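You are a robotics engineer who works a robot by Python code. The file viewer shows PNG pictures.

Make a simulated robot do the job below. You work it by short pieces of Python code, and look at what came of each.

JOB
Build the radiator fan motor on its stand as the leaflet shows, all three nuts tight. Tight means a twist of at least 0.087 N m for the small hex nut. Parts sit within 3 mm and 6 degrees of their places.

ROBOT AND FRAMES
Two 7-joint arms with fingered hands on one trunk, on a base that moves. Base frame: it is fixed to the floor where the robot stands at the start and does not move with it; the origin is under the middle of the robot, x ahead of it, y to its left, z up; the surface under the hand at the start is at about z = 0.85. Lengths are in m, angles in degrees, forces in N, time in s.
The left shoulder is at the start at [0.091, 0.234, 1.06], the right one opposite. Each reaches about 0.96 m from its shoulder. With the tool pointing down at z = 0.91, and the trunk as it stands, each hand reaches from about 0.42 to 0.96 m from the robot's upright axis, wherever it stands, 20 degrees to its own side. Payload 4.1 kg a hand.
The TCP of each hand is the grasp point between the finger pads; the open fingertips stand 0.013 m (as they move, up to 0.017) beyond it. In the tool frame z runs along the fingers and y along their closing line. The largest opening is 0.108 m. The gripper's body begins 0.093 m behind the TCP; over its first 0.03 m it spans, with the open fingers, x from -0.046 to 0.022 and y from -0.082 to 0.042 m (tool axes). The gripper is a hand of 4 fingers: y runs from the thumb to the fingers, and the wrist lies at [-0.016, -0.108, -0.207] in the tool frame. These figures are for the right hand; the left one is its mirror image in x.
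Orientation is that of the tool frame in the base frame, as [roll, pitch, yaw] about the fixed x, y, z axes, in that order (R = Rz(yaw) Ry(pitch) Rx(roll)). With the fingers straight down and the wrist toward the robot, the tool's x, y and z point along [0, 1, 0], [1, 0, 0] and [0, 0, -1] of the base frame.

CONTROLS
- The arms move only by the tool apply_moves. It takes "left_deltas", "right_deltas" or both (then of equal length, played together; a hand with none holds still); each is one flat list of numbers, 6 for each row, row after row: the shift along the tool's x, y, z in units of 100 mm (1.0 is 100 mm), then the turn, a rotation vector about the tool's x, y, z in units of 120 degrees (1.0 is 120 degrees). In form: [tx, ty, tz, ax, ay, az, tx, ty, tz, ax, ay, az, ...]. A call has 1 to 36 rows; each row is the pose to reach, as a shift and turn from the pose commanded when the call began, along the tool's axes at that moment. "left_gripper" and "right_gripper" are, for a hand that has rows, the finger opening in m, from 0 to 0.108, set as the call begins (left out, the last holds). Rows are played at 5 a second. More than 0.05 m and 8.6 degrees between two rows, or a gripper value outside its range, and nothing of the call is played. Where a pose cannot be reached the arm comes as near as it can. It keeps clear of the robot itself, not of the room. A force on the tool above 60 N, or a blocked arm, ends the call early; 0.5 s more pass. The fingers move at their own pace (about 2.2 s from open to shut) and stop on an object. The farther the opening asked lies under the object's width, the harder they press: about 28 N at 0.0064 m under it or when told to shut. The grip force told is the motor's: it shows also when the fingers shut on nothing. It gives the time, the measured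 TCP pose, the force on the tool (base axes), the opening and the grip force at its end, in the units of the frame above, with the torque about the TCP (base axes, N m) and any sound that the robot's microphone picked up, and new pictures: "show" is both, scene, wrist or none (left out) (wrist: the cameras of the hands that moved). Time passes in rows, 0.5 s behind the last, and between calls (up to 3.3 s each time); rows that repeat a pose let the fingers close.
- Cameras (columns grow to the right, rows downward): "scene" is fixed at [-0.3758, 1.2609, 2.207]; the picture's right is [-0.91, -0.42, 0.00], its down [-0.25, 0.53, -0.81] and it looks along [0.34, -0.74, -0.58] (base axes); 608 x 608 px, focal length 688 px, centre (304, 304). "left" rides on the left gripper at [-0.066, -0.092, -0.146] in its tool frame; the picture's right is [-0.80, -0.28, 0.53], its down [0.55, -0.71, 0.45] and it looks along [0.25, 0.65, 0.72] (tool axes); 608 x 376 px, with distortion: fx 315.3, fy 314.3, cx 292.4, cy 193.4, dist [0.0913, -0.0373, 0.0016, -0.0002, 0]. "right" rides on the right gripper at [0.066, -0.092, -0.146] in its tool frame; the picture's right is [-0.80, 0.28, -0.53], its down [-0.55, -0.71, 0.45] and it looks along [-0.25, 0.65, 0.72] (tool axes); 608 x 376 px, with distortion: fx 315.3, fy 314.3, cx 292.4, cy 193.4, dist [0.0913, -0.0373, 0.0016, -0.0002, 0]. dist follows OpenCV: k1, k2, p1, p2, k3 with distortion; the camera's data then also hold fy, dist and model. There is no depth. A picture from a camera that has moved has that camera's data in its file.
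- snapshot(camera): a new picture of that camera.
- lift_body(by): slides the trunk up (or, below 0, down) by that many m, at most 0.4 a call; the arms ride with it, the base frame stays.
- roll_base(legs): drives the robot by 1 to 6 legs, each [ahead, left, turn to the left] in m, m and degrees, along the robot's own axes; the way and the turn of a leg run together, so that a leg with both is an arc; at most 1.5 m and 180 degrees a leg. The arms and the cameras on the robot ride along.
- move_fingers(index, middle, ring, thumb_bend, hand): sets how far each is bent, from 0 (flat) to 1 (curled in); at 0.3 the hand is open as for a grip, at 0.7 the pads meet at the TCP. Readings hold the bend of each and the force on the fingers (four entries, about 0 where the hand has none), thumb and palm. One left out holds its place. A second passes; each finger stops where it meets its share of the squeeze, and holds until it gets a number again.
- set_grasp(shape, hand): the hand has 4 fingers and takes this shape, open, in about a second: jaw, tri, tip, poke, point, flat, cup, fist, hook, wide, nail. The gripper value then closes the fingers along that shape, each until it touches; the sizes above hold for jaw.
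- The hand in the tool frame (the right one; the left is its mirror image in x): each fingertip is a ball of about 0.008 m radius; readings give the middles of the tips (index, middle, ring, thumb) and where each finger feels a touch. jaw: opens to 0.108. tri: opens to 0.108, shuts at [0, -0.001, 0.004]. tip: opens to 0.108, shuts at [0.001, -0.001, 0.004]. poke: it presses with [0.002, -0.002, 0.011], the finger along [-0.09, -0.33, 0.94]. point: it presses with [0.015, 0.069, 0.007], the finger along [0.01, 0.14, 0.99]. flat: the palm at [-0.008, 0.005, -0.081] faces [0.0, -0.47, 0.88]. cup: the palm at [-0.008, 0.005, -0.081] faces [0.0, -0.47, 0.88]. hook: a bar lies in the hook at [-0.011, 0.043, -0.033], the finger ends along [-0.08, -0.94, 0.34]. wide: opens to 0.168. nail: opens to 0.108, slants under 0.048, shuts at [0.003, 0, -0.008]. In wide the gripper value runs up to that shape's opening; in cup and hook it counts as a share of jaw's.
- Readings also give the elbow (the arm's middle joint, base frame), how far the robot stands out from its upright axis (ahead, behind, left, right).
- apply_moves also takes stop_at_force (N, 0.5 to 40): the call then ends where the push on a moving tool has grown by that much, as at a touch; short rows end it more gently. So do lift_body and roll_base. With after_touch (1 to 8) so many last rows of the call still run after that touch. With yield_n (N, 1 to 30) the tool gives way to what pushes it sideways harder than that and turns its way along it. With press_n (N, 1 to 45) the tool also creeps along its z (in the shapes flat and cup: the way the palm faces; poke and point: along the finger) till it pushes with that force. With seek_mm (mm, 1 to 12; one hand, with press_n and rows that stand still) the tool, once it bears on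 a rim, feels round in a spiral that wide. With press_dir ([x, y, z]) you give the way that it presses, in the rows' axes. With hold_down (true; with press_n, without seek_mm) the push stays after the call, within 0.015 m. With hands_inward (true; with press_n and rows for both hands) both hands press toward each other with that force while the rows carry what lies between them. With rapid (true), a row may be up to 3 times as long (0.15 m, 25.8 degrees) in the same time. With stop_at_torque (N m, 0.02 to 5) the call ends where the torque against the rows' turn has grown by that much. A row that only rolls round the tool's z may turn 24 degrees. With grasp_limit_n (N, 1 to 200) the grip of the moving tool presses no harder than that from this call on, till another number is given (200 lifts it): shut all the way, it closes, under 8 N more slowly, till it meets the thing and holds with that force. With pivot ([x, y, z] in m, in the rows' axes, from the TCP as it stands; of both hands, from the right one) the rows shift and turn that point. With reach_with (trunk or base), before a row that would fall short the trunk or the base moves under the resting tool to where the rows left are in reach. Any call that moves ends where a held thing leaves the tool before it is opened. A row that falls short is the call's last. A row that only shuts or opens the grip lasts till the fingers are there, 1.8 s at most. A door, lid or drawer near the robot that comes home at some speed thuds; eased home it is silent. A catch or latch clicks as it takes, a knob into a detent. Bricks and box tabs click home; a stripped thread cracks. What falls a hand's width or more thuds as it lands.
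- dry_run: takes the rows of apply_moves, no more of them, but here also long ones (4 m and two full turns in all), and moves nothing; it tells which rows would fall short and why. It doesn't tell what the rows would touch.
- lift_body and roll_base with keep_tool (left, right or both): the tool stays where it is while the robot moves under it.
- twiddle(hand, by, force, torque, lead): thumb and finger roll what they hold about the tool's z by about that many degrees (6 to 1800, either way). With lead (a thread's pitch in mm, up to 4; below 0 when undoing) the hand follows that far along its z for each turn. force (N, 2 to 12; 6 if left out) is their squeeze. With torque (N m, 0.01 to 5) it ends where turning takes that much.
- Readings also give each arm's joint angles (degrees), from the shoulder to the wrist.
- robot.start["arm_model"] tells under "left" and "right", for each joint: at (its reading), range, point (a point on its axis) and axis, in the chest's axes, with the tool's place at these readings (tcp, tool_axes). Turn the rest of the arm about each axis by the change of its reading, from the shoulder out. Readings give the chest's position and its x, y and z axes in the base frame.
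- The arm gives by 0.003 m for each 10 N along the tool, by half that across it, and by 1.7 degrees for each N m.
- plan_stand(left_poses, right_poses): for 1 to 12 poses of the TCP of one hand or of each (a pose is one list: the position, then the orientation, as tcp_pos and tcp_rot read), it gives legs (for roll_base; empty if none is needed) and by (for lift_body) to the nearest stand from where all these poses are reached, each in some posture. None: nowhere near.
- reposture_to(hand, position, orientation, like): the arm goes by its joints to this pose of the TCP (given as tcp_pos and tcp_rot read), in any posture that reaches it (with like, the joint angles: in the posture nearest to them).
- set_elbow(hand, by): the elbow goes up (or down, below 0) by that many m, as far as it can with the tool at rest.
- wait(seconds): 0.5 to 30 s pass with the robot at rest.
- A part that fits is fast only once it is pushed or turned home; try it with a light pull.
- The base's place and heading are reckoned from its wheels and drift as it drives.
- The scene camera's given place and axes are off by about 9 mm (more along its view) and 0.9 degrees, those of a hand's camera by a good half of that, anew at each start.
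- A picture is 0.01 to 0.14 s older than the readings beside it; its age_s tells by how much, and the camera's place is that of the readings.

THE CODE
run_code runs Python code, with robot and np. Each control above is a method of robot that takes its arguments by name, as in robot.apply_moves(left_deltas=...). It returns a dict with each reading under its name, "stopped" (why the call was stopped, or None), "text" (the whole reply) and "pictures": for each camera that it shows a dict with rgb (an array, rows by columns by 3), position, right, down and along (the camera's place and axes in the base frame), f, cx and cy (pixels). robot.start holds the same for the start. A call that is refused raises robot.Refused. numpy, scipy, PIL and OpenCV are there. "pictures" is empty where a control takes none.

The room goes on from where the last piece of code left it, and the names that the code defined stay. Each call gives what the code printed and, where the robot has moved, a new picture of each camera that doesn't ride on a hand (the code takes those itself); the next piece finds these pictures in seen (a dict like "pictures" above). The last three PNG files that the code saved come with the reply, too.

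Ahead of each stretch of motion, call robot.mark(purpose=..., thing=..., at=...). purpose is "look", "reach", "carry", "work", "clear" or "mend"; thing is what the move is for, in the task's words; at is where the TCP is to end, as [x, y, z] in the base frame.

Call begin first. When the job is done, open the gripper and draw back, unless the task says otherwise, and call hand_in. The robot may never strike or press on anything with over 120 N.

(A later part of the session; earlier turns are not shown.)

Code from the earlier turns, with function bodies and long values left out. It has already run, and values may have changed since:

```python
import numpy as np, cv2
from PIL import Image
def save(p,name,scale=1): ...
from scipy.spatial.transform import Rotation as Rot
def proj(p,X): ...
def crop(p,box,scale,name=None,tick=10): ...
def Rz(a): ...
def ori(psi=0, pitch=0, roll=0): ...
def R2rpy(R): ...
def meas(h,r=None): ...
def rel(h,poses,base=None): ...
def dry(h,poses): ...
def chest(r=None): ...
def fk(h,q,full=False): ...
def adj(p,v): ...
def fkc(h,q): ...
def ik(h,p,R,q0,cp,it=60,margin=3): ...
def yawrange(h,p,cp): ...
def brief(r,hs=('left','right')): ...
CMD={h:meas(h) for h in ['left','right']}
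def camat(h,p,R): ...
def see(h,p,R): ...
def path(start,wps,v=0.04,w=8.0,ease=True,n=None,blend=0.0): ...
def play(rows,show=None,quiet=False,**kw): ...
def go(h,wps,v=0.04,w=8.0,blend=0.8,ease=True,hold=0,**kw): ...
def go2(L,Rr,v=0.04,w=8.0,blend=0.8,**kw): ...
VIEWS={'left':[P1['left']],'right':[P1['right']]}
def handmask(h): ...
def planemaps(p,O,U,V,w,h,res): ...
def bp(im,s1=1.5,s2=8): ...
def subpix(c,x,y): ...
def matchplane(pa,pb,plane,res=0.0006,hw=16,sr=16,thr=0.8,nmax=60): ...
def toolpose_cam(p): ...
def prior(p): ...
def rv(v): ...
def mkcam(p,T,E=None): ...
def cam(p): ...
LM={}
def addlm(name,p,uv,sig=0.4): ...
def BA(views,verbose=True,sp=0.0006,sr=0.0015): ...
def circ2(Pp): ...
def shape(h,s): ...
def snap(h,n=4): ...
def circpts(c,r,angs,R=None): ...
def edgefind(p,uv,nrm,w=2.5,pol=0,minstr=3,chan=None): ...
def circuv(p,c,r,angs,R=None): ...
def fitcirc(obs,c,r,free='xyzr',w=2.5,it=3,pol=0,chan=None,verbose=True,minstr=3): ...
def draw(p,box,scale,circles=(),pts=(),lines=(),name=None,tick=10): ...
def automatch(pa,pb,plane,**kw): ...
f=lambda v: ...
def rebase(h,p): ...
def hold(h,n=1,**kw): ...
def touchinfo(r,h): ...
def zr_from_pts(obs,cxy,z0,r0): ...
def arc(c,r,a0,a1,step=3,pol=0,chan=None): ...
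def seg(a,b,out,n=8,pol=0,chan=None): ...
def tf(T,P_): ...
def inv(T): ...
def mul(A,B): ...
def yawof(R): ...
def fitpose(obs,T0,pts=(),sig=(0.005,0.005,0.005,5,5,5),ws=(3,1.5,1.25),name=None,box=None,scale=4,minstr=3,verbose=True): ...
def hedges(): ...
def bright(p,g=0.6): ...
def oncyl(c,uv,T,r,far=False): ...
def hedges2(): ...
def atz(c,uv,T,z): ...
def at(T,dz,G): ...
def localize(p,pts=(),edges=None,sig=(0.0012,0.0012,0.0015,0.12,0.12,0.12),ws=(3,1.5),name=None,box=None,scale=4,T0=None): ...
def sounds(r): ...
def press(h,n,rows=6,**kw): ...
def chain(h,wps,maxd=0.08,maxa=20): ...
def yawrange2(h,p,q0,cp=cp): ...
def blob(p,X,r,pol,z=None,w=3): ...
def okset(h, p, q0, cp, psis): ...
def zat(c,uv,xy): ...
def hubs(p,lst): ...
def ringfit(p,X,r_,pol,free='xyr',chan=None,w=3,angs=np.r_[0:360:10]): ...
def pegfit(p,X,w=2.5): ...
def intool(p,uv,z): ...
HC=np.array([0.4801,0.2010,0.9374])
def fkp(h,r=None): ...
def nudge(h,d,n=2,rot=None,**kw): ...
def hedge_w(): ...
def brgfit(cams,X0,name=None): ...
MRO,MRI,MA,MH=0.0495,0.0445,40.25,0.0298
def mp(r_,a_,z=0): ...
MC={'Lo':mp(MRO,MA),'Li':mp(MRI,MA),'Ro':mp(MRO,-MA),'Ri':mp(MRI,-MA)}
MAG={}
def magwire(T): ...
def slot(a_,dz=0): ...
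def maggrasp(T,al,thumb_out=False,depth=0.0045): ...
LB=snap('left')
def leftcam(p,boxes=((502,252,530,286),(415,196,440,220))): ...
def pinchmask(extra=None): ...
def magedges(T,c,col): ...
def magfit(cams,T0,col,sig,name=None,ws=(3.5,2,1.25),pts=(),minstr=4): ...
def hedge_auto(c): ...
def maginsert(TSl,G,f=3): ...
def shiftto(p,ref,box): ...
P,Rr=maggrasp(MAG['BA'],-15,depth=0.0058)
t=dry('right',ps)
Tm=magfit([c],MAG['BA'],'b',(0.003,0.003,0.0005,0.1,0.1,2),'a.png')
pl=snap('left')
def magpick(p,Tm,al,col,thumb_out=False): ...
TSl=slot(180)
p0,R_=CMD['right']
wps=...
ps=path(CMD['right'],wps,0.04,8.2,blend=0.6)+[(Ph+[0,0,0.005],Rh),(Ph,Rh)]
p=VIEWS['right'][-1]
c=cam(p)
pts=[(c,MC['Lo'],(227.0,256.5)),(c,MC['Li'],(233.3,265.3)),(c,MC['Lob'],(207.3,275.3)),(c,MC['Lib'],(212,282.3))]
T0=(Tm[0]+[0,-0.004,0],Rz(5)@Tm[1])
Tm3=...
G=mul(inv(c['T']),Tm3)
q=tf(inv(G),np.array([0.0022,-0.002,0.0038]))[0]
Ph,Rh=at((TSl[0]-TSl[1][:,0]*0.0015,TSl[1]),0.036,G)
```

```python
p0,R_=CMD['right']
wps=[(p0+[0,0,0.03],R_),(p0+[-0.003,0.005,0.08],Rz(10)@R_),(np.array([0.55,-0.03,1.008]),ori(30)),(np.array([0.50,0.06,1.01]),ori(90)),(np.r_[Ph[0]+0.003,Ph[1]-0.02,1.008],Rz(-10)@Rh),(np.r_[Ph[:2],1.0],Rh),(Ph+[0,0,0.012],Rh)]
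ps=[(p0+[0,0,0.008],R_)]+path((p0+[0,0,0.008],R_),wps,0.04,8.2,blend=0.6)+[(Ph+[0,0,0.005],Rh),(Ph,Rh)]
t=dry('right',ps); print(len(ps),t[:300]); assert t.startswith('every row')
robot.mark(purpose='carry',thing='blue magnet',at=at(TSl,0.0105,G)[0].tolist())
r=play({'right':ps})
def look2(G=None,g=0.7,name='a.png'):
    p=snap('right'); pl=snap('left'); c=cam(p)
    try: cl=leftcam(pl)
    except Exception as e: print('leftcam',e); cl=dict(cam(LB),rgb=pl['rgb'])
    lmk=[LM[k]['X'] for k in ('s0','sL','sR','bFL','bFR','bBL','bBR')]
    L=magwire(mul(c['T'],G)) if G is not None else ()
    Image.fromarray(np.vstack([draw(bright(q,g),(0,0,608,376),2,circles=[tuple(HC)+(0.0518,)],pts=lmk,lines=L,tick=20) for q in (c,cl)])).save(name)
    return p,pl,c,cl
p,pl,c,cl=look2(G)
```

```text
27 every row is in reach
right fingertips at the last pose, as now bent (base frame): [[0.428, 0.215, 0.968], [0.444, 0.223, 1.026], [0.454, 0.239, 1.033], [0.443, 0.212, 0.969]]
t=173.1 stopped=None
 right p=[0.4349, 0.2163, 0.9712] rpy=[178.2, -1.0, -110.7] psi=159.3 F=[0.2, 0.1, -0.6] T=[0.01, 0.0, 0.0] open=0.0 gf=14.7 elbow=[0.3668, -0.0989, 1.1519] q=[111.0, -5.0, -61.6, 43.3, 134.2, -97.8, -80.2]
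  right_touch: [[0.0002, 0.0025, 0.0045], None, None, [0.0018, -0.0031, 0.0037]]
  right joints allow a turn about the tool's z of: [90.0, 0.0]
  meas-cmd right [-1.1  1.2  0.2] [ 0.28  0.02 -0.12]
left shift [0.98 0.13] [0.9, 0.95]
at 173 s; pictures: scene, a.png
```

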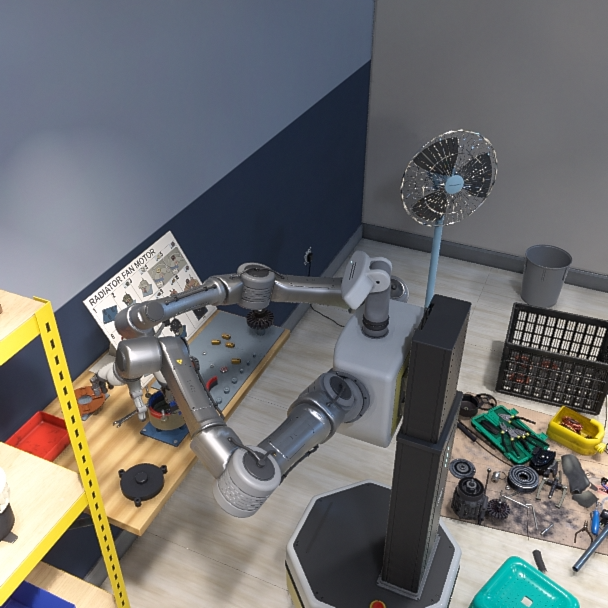

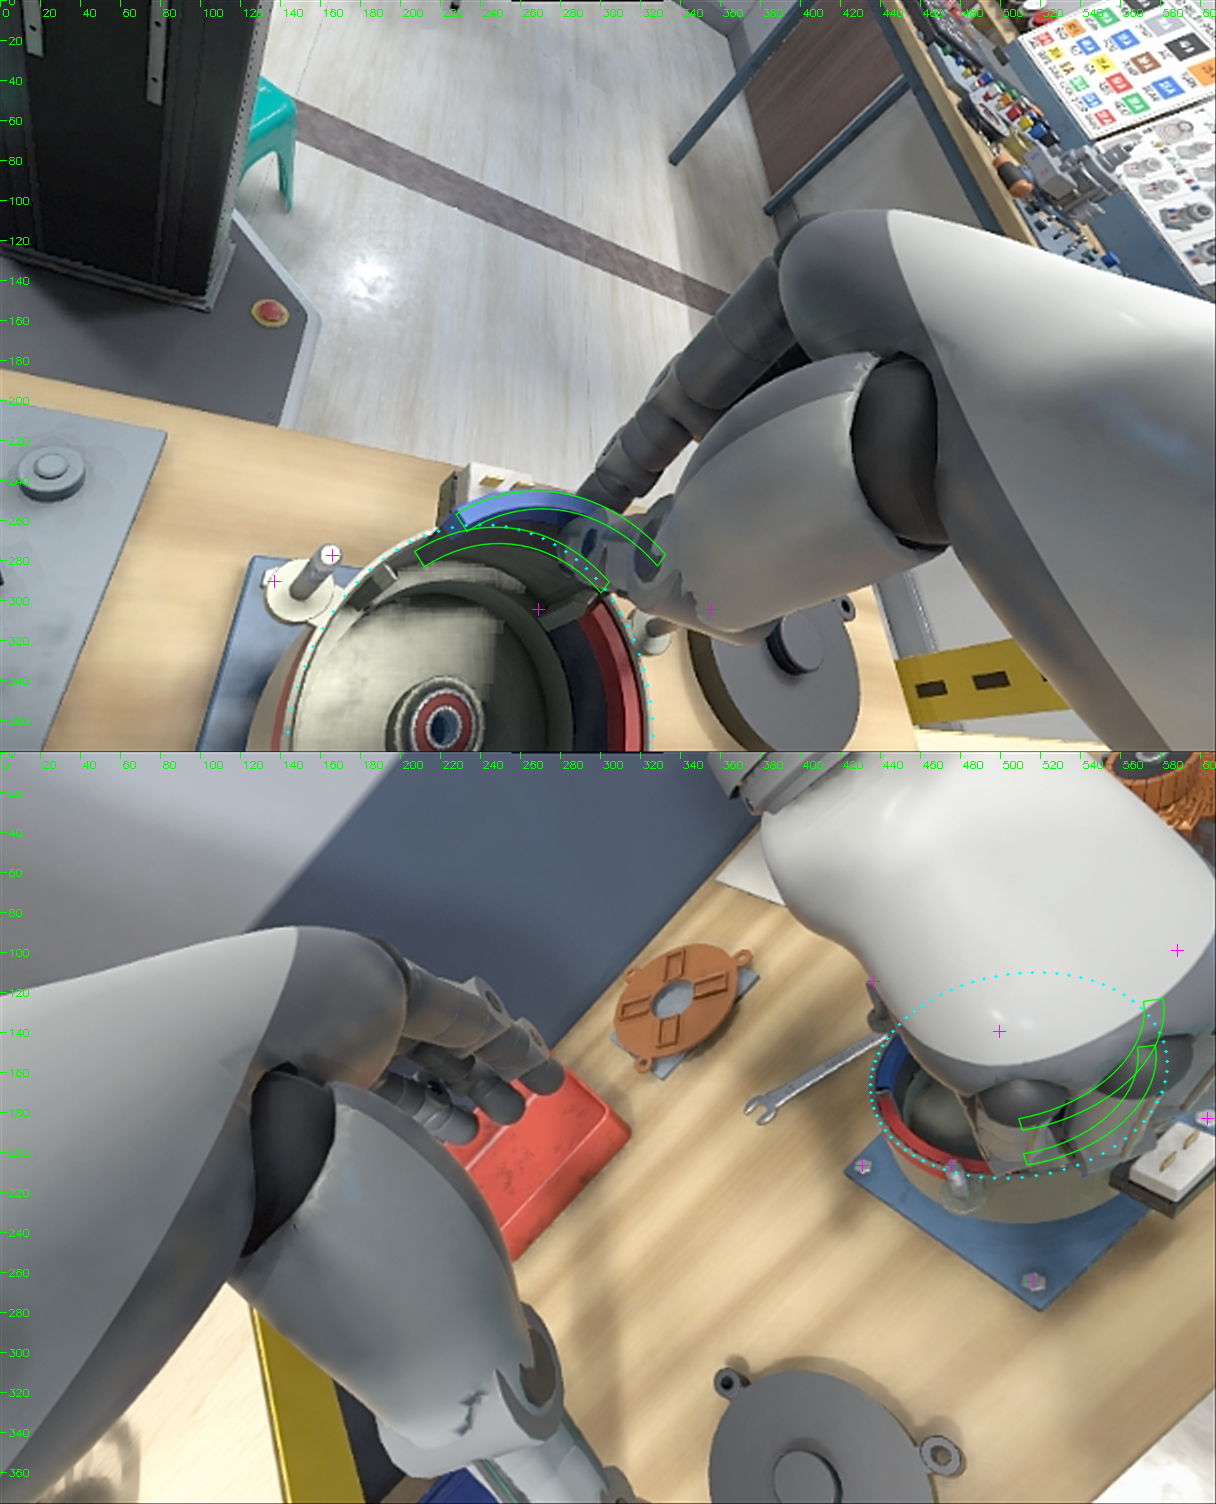

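```python
touchinfo(r,'right')
draw(bright(c,0.55),(130,220,340,376),7,name='a.png')
crop(bright(pl,0.55),(470,130,608,240),7,'b.png');
```

```text
tips [[0.0014, 0.0057, 0.0042], [-0.0087, -0.0025, -0.0629], [-0.0276, -0.004, -0.0713], [0.0011, -0.0095, 0.0032]] ff [14.0, 0.0, 0.1, 0.0, 14.1, 0.1] bend [0.7, 1.0, 1.0, 0.69]
at 173 s; pictures: a.png, b.png
```

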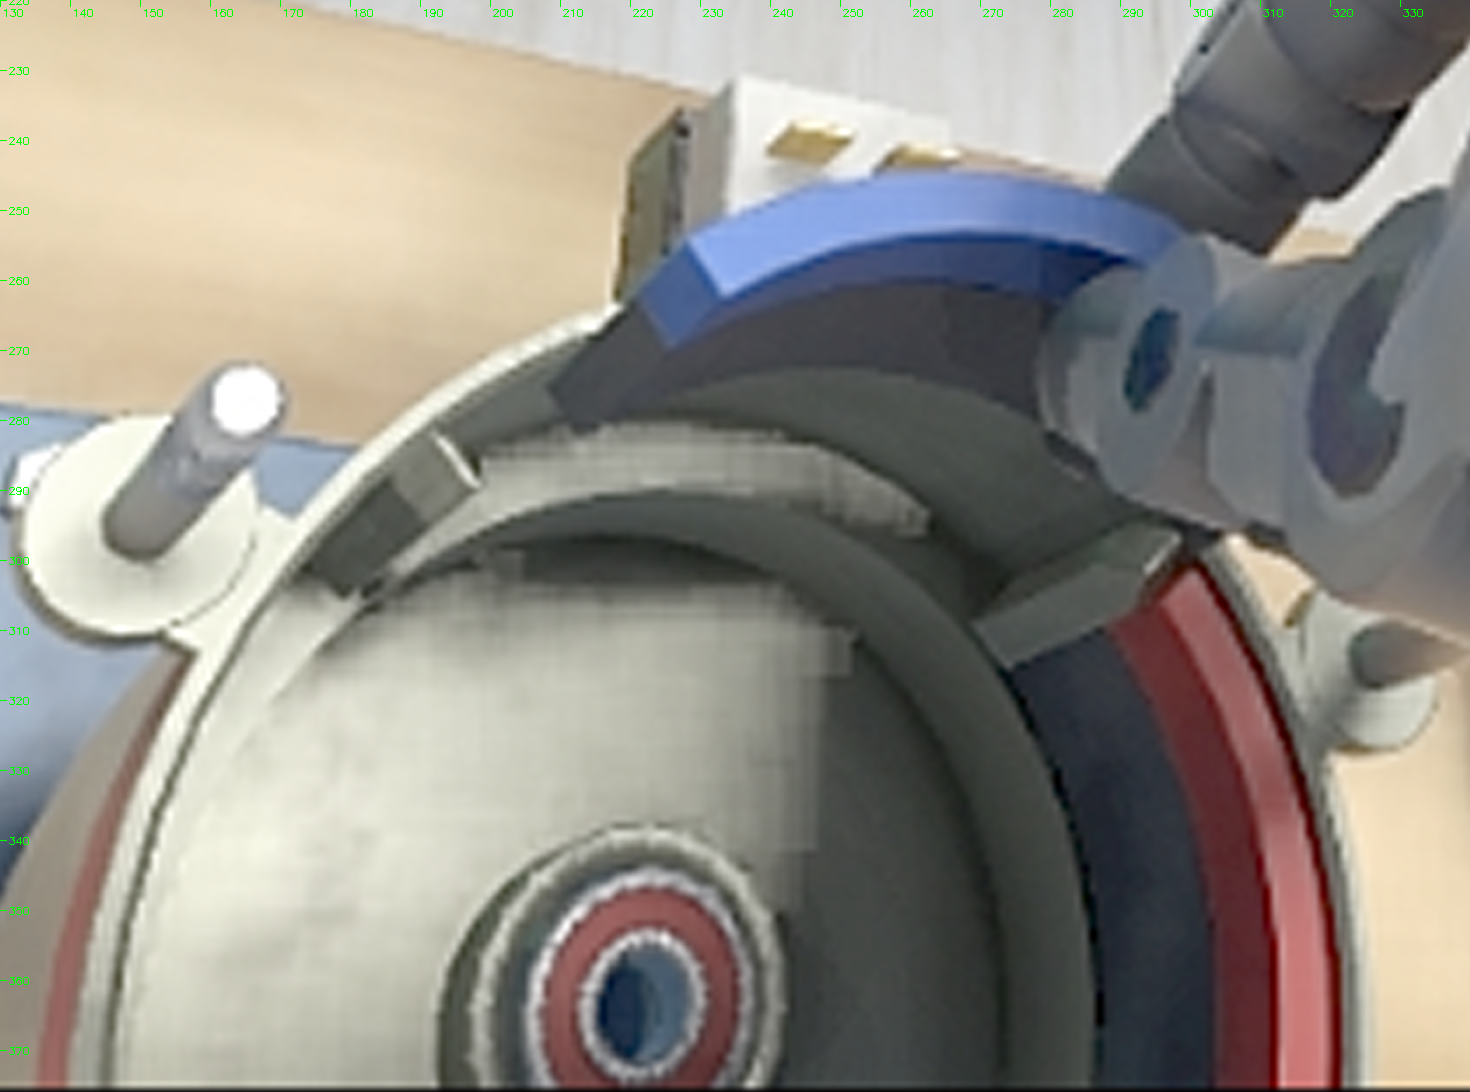

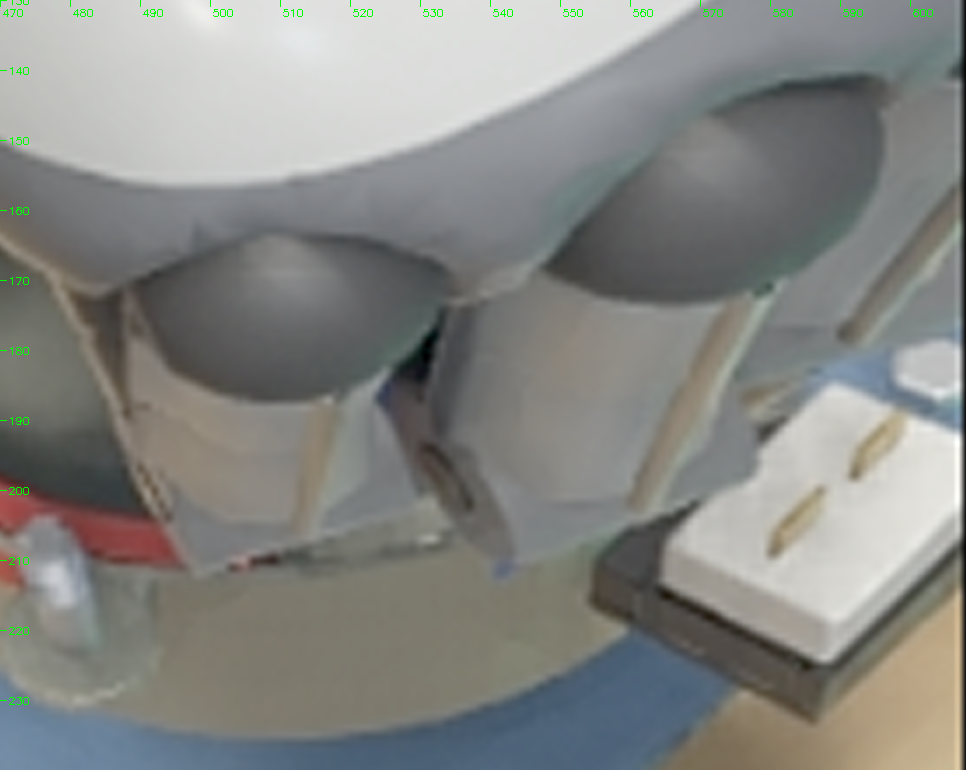

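```python
edges=[arc(HC,0.0518,205,290,3,0),arc(HC,0.0518,95,130,3,0),arc(np.r_[HC[:2],0.8984],0.0092,60,300,12,chan=(-1,0.5,0.5)),arc(np.r_[LM['lR']['X'][:2],HC[2]],0.008,170,260,12,0)]
c=localize(p,pts=[('sR',(165.2,277.2))],edges=edges,name='b.png',box=(100,230,360,376))
def magfit2(cams,T0,col,o,sig,name=None,ws=(2.5,1.5,1.25),pts=(),minstr=4):
    sh=lambda e:dict(e,P=e['P']-o)
    T=fitpose([(c_,[sh(e) for e in magedges(T0,c_,col)]) for c_ in cams],(tf(T0,o)[0],T0[1]),sig=sig,ws=ws,pts=[(c_,X-o,uv) for c_,X,uv in pts],minstr=minstr)
    T=(T[0]-T[1]@o,T[1])
    if name:
        ims=[]
        for c_ in cams:
            u=proj(c_,tf(T,mp(0.043,0,-0.012)))[0].round().astype(int); ims.append(draw(bright(c_,0.9),(u[0]-70,u[1]-65,u[0]+70,u[1]+65),6,lines=magwire(T)))
        Image.fromarray(np.hstack(ims)).save(name)
    return T
def magrep(T):
    print('yaw',yawof(T[1]),'tilt',np.degrees(T[1][:2,2]).round(2))
    for k,X in (('Lob',MC['Lob']),('mid',mp(MRO,0,-MH)),('Rob',MC['Rob'])):
        q=tf(T,X)[0]-HC; print(k,'r %.4f a %.1f z %.4f'%(np.hypot(*q[:2]),np.degrees(np.arctan2(q[1],q[0])),q[2]))
cb=bright(c,0.55); cb['emask']=pinchmask()
o=mp(0.047,-14,-0.0055); Rm=c['T'][1]@G[1]; T0=(tf(c['T'],np.array([0.001,-0.0015,0.0038]))[0]-Rm@o,Rm)
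pts=[(cb,MC['Lo'],(228.3,254.8)),(cb,MC['Li'],(233.0,262.5)),(cb,MC['Lob'],(208.3,274.3)),(cb,MC['Lib'],(212.5,281.3))]
Tm5=magfit2([cb],T0,'b',o,(0.001,0.001,0.0007,3,3,4),'a.png',pts=pts); magrep(Tm5)
G=mul(inv(c['T']),Tm5); print(G[0].round(4),Rot.from_matrix(G[1]).as_euler('xyz',degrees=True).round(1))
q=tf(inv(G),np.array([0.001,-0.0015,0.0038]))[0]; print('pinch in magnet',np.hypot(*q[:2]),np.degrees(np.arctan2(q[1],q[0])),q[2])
```

```text
localize d [ 1.  -1.1  3.3] [-0.08  0.03  0.06] res [[2.1, 0.5]]
pose [0.4362 0.2136 0.9715] yaw 177.23 zaxis [-2.49 -0.98] n 67 med px 0.14 sd [0.31 0.2  0.61] [0.23 0.18 0.23]
yaw 177.22766569391703 tilt [-2.49 -0.98]
Lob r 0.0481 a -140.4 z 0.0093
mid r 0.0473 a 177.8 z 0.0094
Rob r 0.0475 a 135.7 z 0.0106
[-0.0014 -0.0472 -0.0051] [178.4  -4.5  72.2]
pinch in magnet 0.046241866020849384 -14.504966999260443 -0.0057395771953321515
at 173 s; pictures: b.png, a.png
```

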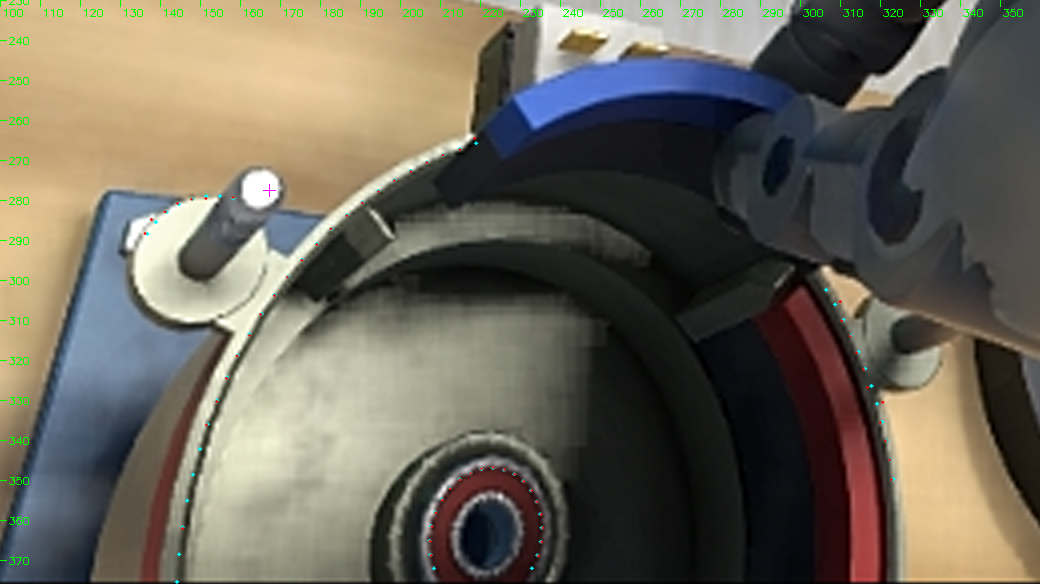

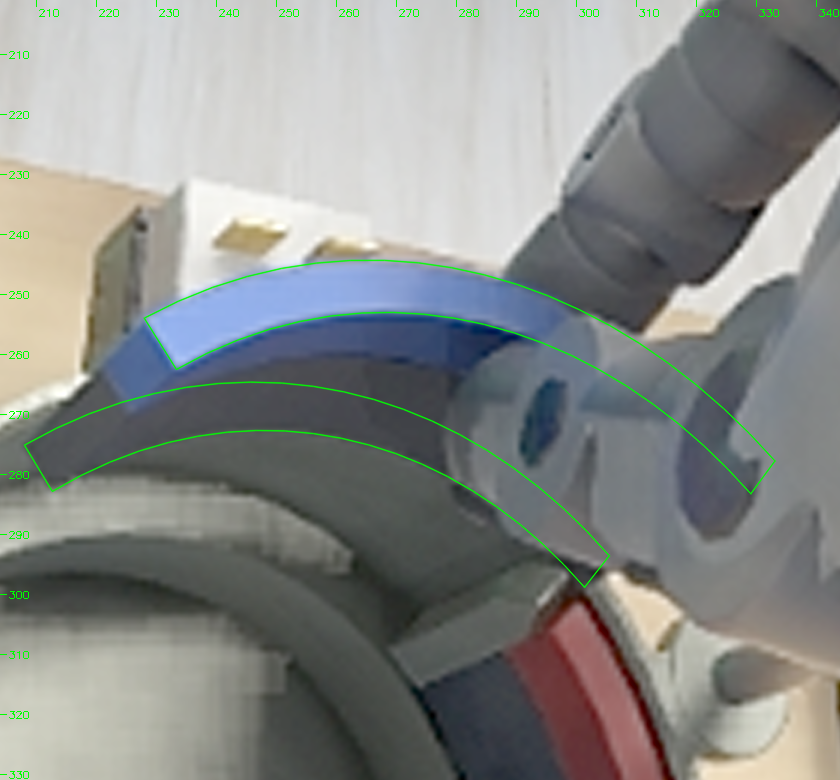

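```python
rebase('right',p)
r=maginsert(TSl,G)
p=snap('right'); c=cam(p)
draw(bright(c,0.55),(150,210,360,376),7,name='a.png');
```

```text
rebase right [0.2 0.1 4.1] [ 0.17  0.03 -0.05]
  CMD reset to measured
t=174.7 stopped=stopped in row 6 (right hand): the force on the tool changed by as much as was asked; the commanded pose now lies on the row's line, as far along as the tool got
 right p=[0.4327, 0.2157, 0.9581] rpy=[176.5, -2.8, -108.5] psi=161.3 F=[0.5, -0.5, -0.4] T=[-0.02, 0.0, -0.03] open=0.0001 gf=15.4 elbow=[0.3581, -0.0815, 1.1373] q=[110.3, -8.4, -60.2, 37.4, 133.2, -102.0, -83.0]
  right_touch: [[0.001, 0.0019, 0.0034], None, None, [0.0009, -0.0029, 0.0034]]
  right joints allow a turn about the tool's z of: [90.0, 0.0]
  stopped in row 6 (right hand): the force on the tool changed by as much as was asked; the commanded pose now lies on the row's line, as far along as the tool got
  meas-cmd right [0. 0. 0.] [0. 0. 0.]
 tips [[0.0014, 0.0057, 0.0042], [-0.0087, -0.0025, -0.0629], [-0.0276, -0.004, -0.0713], [0.0011, -0.0095, 0.0032]] ff [13.7, 0.0, 0.0, 0.1, 13.9, 0.1] bend [0.7, 1.0, 1.0, 0.69]
at 175 s; pictures: scene, a.png
```

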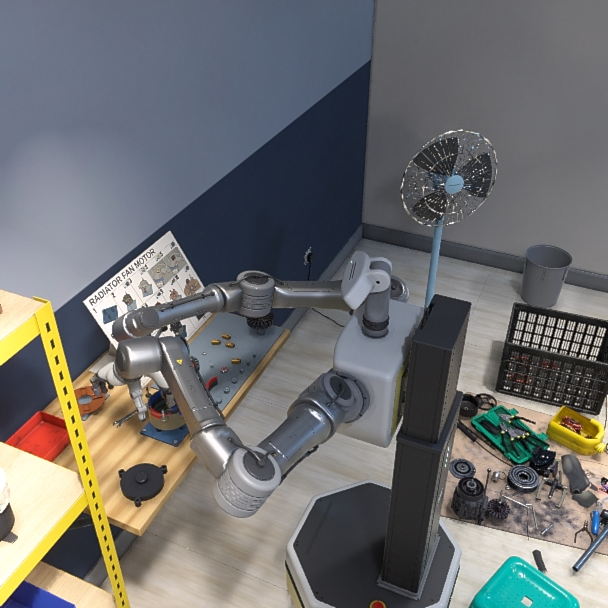

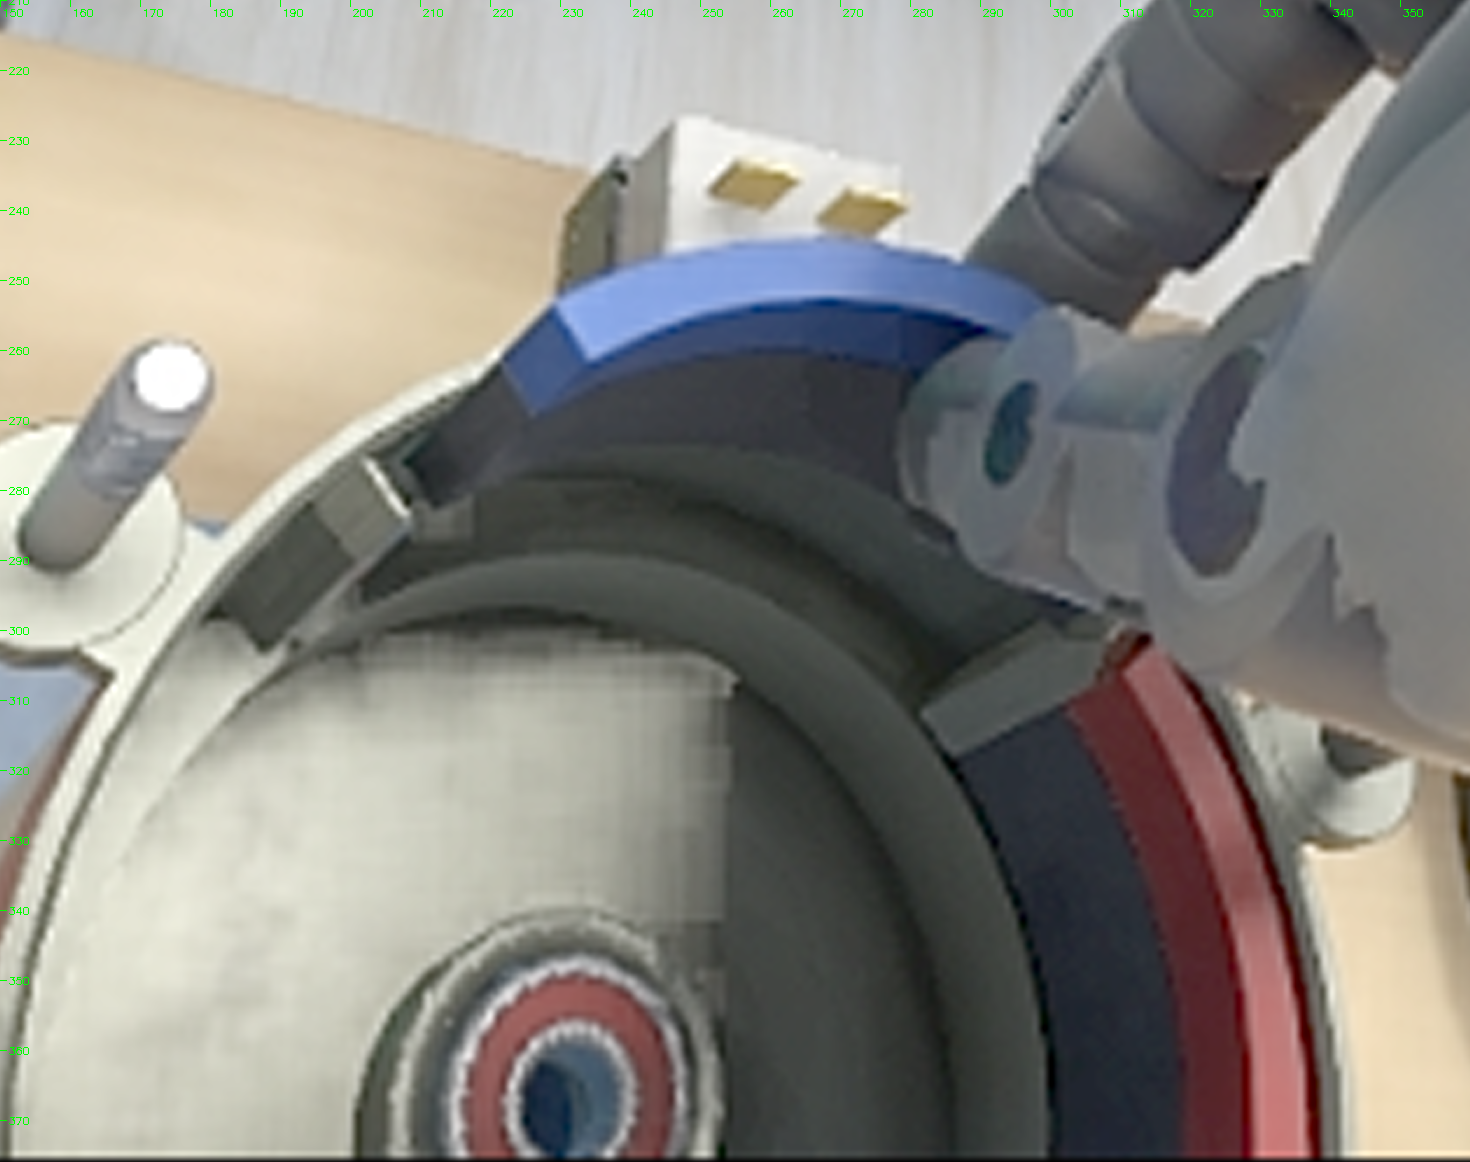

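```python
edges=[arc(HC,0.0518,210,280,3,0),arc(HC,0.0518,95,125,3,0),arc(np.r_[HC[:2],0.8984],0.0092,90,270,12,chan=(-1,0.5,0.5))]
c=localize(p,pts=[('sR',(174.2,263.8))],edges=edges,name='b.png',box=(100,230,360,376))
cb=bright(c,0.55); cb['emask']=pinchmask()
pts=[(cb,MC['Lo'],(229.0,253.2)),(cb,MC['Li'],(233.7,261.5))]
Tm5=magfit2([cb],mul(c['T'],G),'b',o,(0.0007,0.0007,0.0005,2,2,2),'a.png',pts=pts); magrep(Tm5)
G2=mul(inv(c['T']),Tm5); print(G2[0].round(4),Rot.from_matrix(G2[1]).as_euler('xyz',degrees=True).round(1))
print(robot.wait(seconds=0.5)['right_mean force'] if 0 else '')
```

```text
localize d [ 1.1 -1.3  2.6] [-0.12  0.03 -0.01] res [[1.7, 2.1]]
pose [0.4347 0.2128 0.9573] yaw 179.25 zaxis [-1.69  1.12] n 56 med px 0.08 sd [0.25 0.15 0.44] [0.26 0.18 0.24]
yaw 179.2542087928286 tilt [-1.69  1.12]
Lob r 0.0494 a -139.4 z -0.0033
mid r 0.0488 a 180.0 z -0.0043
Rob r 0.0485 a 139.0 z -0.0046
[-0.0014 -0.047  -0.0064] [179.4  -5.9  72.2]
at 175 s; pictures: b.png, a.png
```

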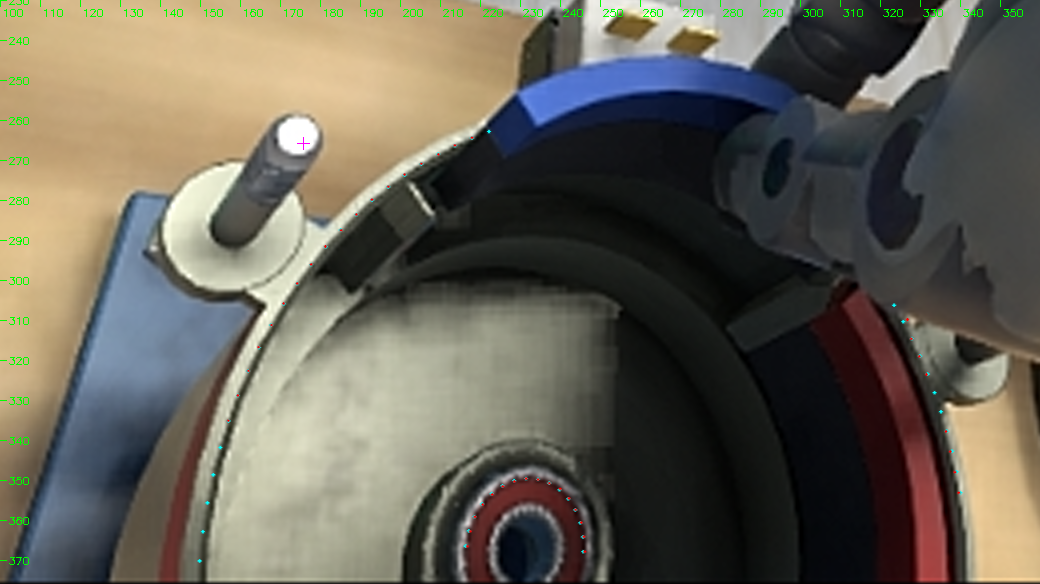

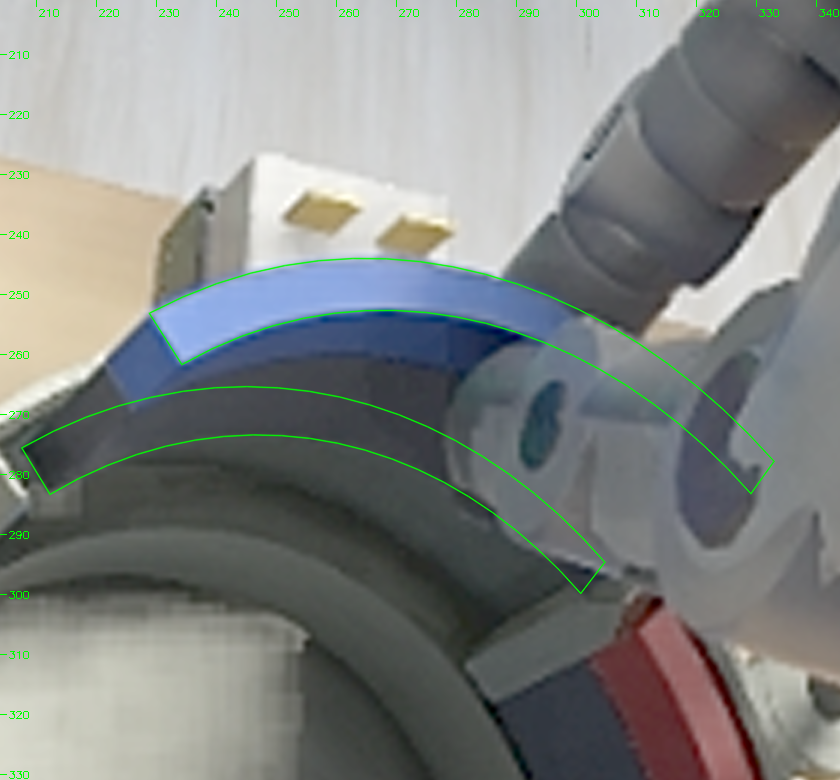

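```python
p0,R_=CMD['right']
ps=[(p0+[0.0006,-0.0003,-d],R_) for d in (0.003,0.006,0.009,0.0115,0.013)]
r=play({'right':ps},stop_at_force=4); touchinfo(r,'right'); sounds(r)
p=snap('right'); c=cam(p)
draw(bright(c,0.55),(150,210,360,376),7,name='a.png');
```

```text
t=176.2 stopped=None
 right p=[0.4347, 0.215, 0.9471] rpy=[176.5, -2.8, -108.5] psi=161.3 F=[-2.4, 0.0, 0.8] T=[0.02, 0.03, -0.02] open=0.0001 gf=15.0 elbow=[0.3593, -0.0842, 1.1298] q=[109.1, -8.7, -60.5, 37.6, 132.4, -101.6, -83.5]
  right_touch: [[0.0013, 0.0013, 0.0033], None, None, [0.0004, -0.0037, 0.0027]]
  right joints allow a turn about the tool's z of: [90.0, 0.0]
  meas-cmd right [ 1.4 -0.4  2. ] [0. 0. 0.]
 tips [[0.0014, 0.0057, 0.0042], [-0.0087, -0.0025, -0.0629], [-0.0276, -0.004, -0.0713], [0.0009, -0.008, 0.0031]] ff [15.9, 0.1, 0.0, 0.0, 13.9, 0.0] bend [0.7, 1.0, 1.0, 0.69]
at 176 s; pictures: scene, a.png
```

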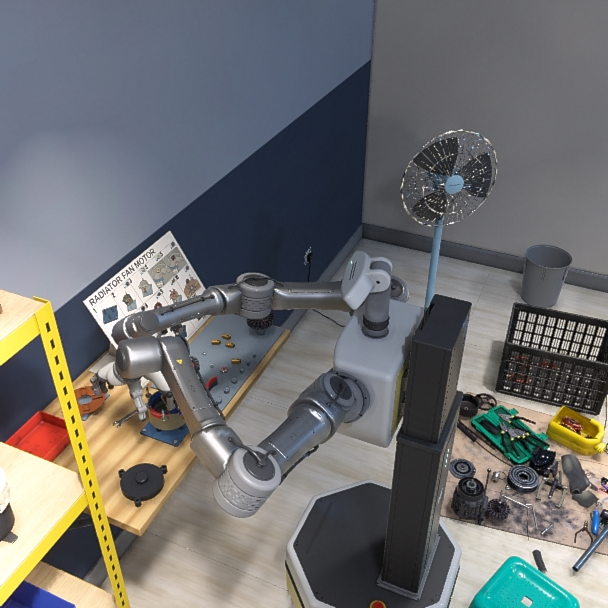

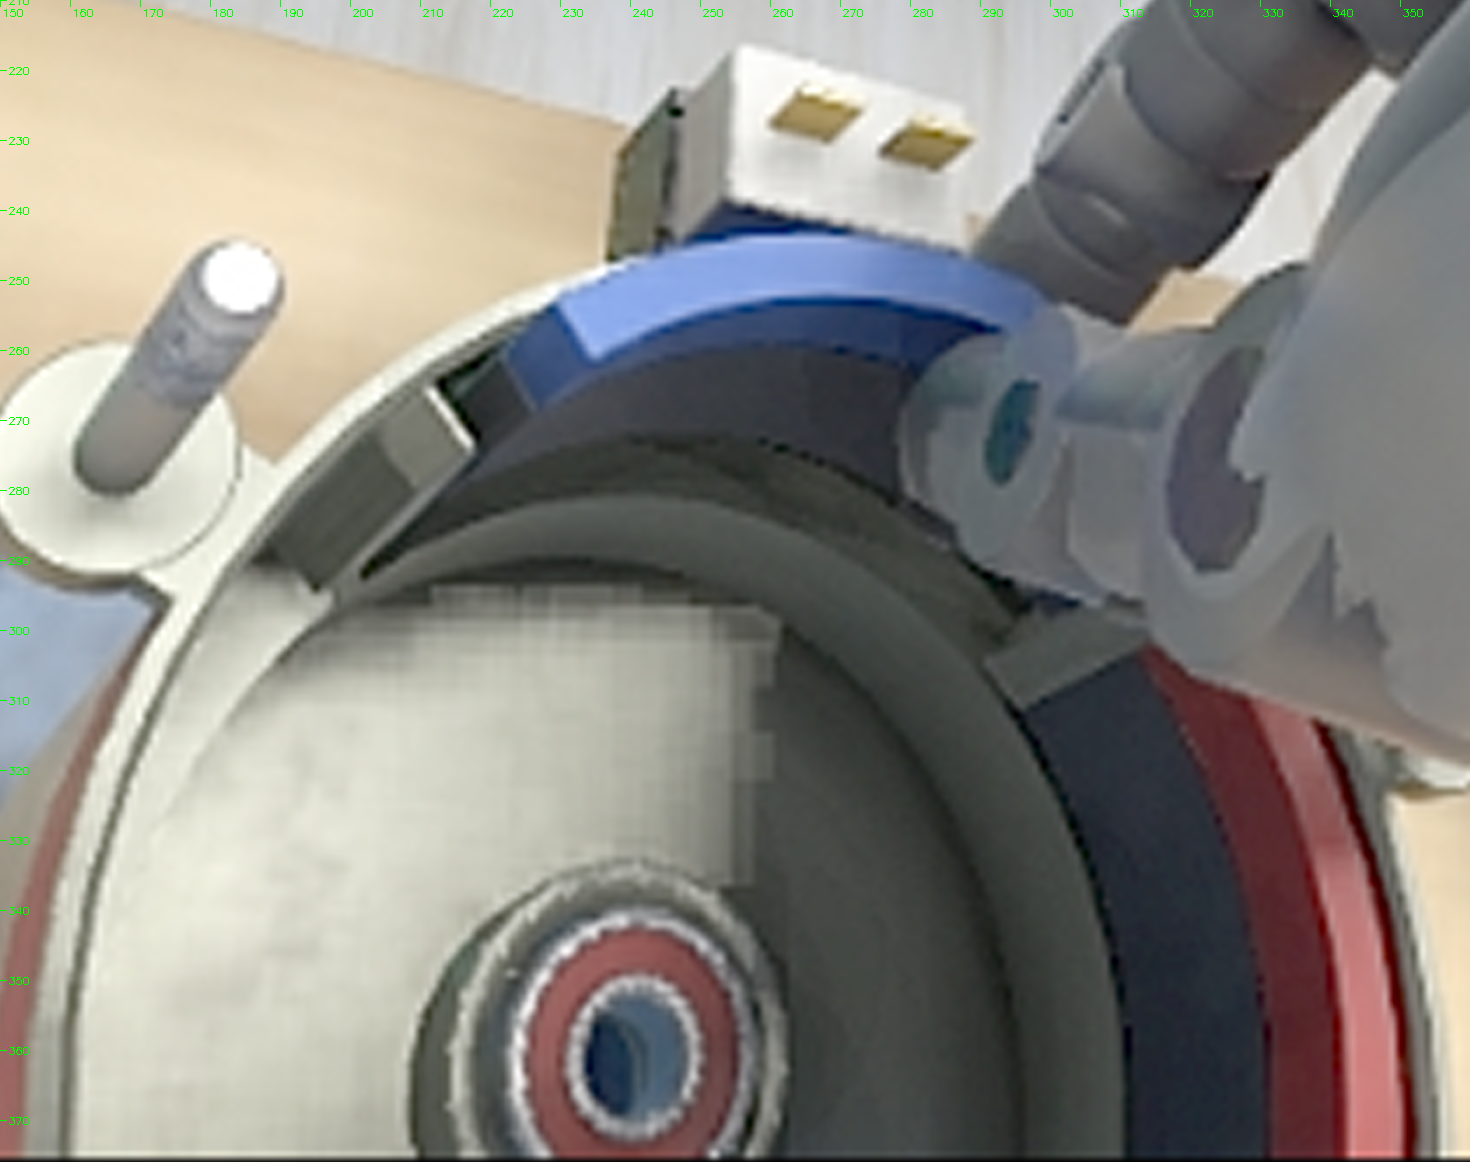

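```python
r=hold('right',2,right_gripper=0.012); sounds(r); touchinfo(r,'right')
p=snap('right'); c=cam(p)
draw(bright(c,0.55),(150,210,360,376),7,name='a.png');
```

```text
t=177.9 stopped=None
 right p=[0.435, 0.2152, 0.9468] rpy=[176.5, -2.8, -108.5] psi=161.3 F=[0.3, 0.2, -0.9] T=[0.0, -0.01, 0.0] open=0.0117 gf=0.1 elbow=[0.3593, -0.0842, 1.1298] q=[109.1, -8.6, -60.5, 37.8, 132.3, -101.5, -83.4]
  left_mean force: [0.11, 0.0, -0.12]
  right_mean force: [-0.4, -0.7, 0.15]
  right joints allow a turn about the tool's z of: [90.0, 0.0]
  meas-cmd right [ 1.7 -0.2  1.7] [0. 0. 0.]
 tips [[0.001, 0.0145, 0.0042], [-0.0106, -0.0047, -0.052], [-0.027, -0.0083, -0.0615], [0.0001, -0.0147, 0.0029]] ff [0.1, 0.0, 0.0, 0.1, 0.0, 0.0] bend [0.65, 0.93, 0.96, 0.66]
at 178 s; pictures: scene, a.png
```

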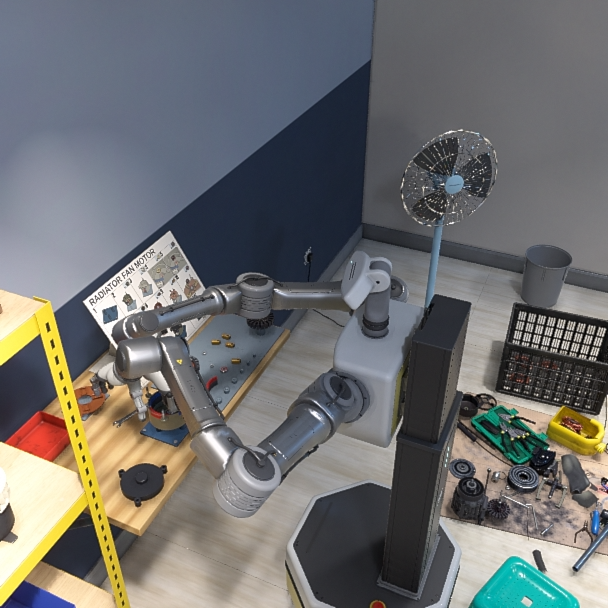

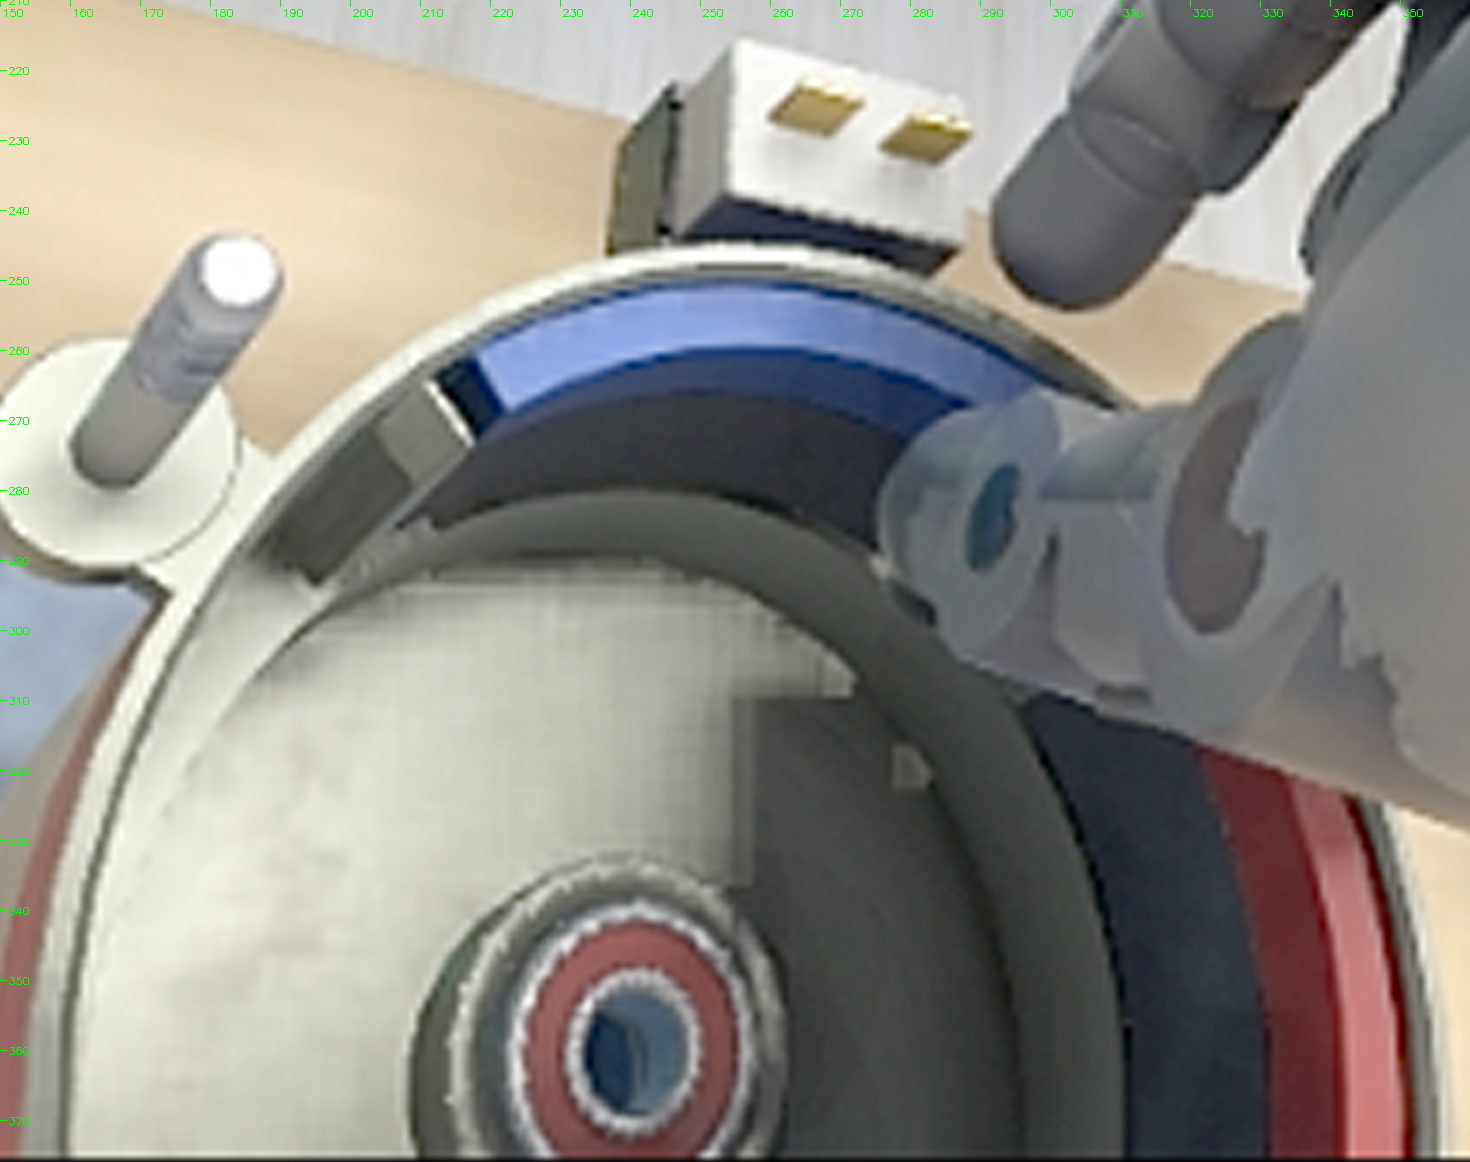

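```python
P,Rr=maggrasp(MAG['R1'],25,True,depth=0.0058); print(P.round(4))
p0,R_=CMD['right']
wps=[(p0+[0.001,0,0.03],R_),(np.r_[p0[0],p0[1]-0.008,0.998],ori(163)),(np.array([0.44,0.10,0.995]),ori(195)),(P+[0,0.0,0.085],Rr),(P+[0,0,0.042],Rr)]
ps=path(CMD['right'],wps,0.035,8,blend=0.6)+[(P+[0,0,0.035],Rr),(P+[0,0,0.032],Rr)]
t=dry('right',ps); print(t[:300]); assert t.startswith('every row')
print(dry('right',ps+[(P,Rr)])[:40])
print(np.round([q[0] for q in ps],3))
robot.mark(purpose='reach',thing='red magnet',at=P.tolist())
r=play({'right':ps},right_gripper=0.02)
p=snap('right'); c=cam(p); c['emask']=pinchmask()
Tm=magfit([c],MAG['R1'],'r',(0.003,0.003,0.0005,0.1,0.1,2),'a.png'); print((Tm[0]-MAG['R1'][0])*1000)
pl=snap('left'); Image.fromarray(np.vstack([p['rgb'],pl['rgb']])).resize((1216,1504),Image.LANCZOS).save('b.png')
```

```text
[0.4436 0.0639 0.8833]
every row is in reach
right fingertips at the last pose, as now bent (base frame): [[0.434, 0.055, 0.912], [0.444, 0.074, 0.968], [0.437, 0.09, 0.976], [0.458, 0.071, 0.913]]
every row is in reach
right fingertips a
[[0.434 0.215 0.964]
 [0.434 0.205 0.992]
 [0.435 0.181 0.997]
 [0.437 0.155 0.997]
 [0.438 0.128 0.996]
 [0.44  0.103 0.993]
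 [0.442 0.084 0.983]
 [0.443 0.069 0.969]
 [0.444 0.064 0.941]
 [0.444 0.064 0.925]
 [0.444 0.064 0.918]
 [0.444 0.064 0.915]]
t=181.4 stopped=None
 right p=[0.4463, 0.0643, 0.9161] rpy=[179.9, 0.0, -58.0] psi=-148.0 F=[0.1, -0.1, 0.8] T=[-0.02, -0.03, 0.02] open=0.0188 gf=0.1 elbow=[0.4, -0.1859, 1.1674] q=[109.1, 9.3, -78.7, 71.7, 137.5, -108.8, -124.4]
  right joints allow a turn about the tool's z of: [160.0, -60.0]
  meas-cmd right [2.7 0.4 0.8] [-0.05  0.08 -0.09]
pose [0.4054 0.0398 0.8856] yaw 6.62 zaxis [-0.07 -0.  ] n 73 med px 0.06 sd [0.24 0.11 0.43] [0.1  0.09 0.24]
[ 0.4925739   0.69359539 -0.01893029]
at 181 s; pictures: scene, a.png, b.png
```

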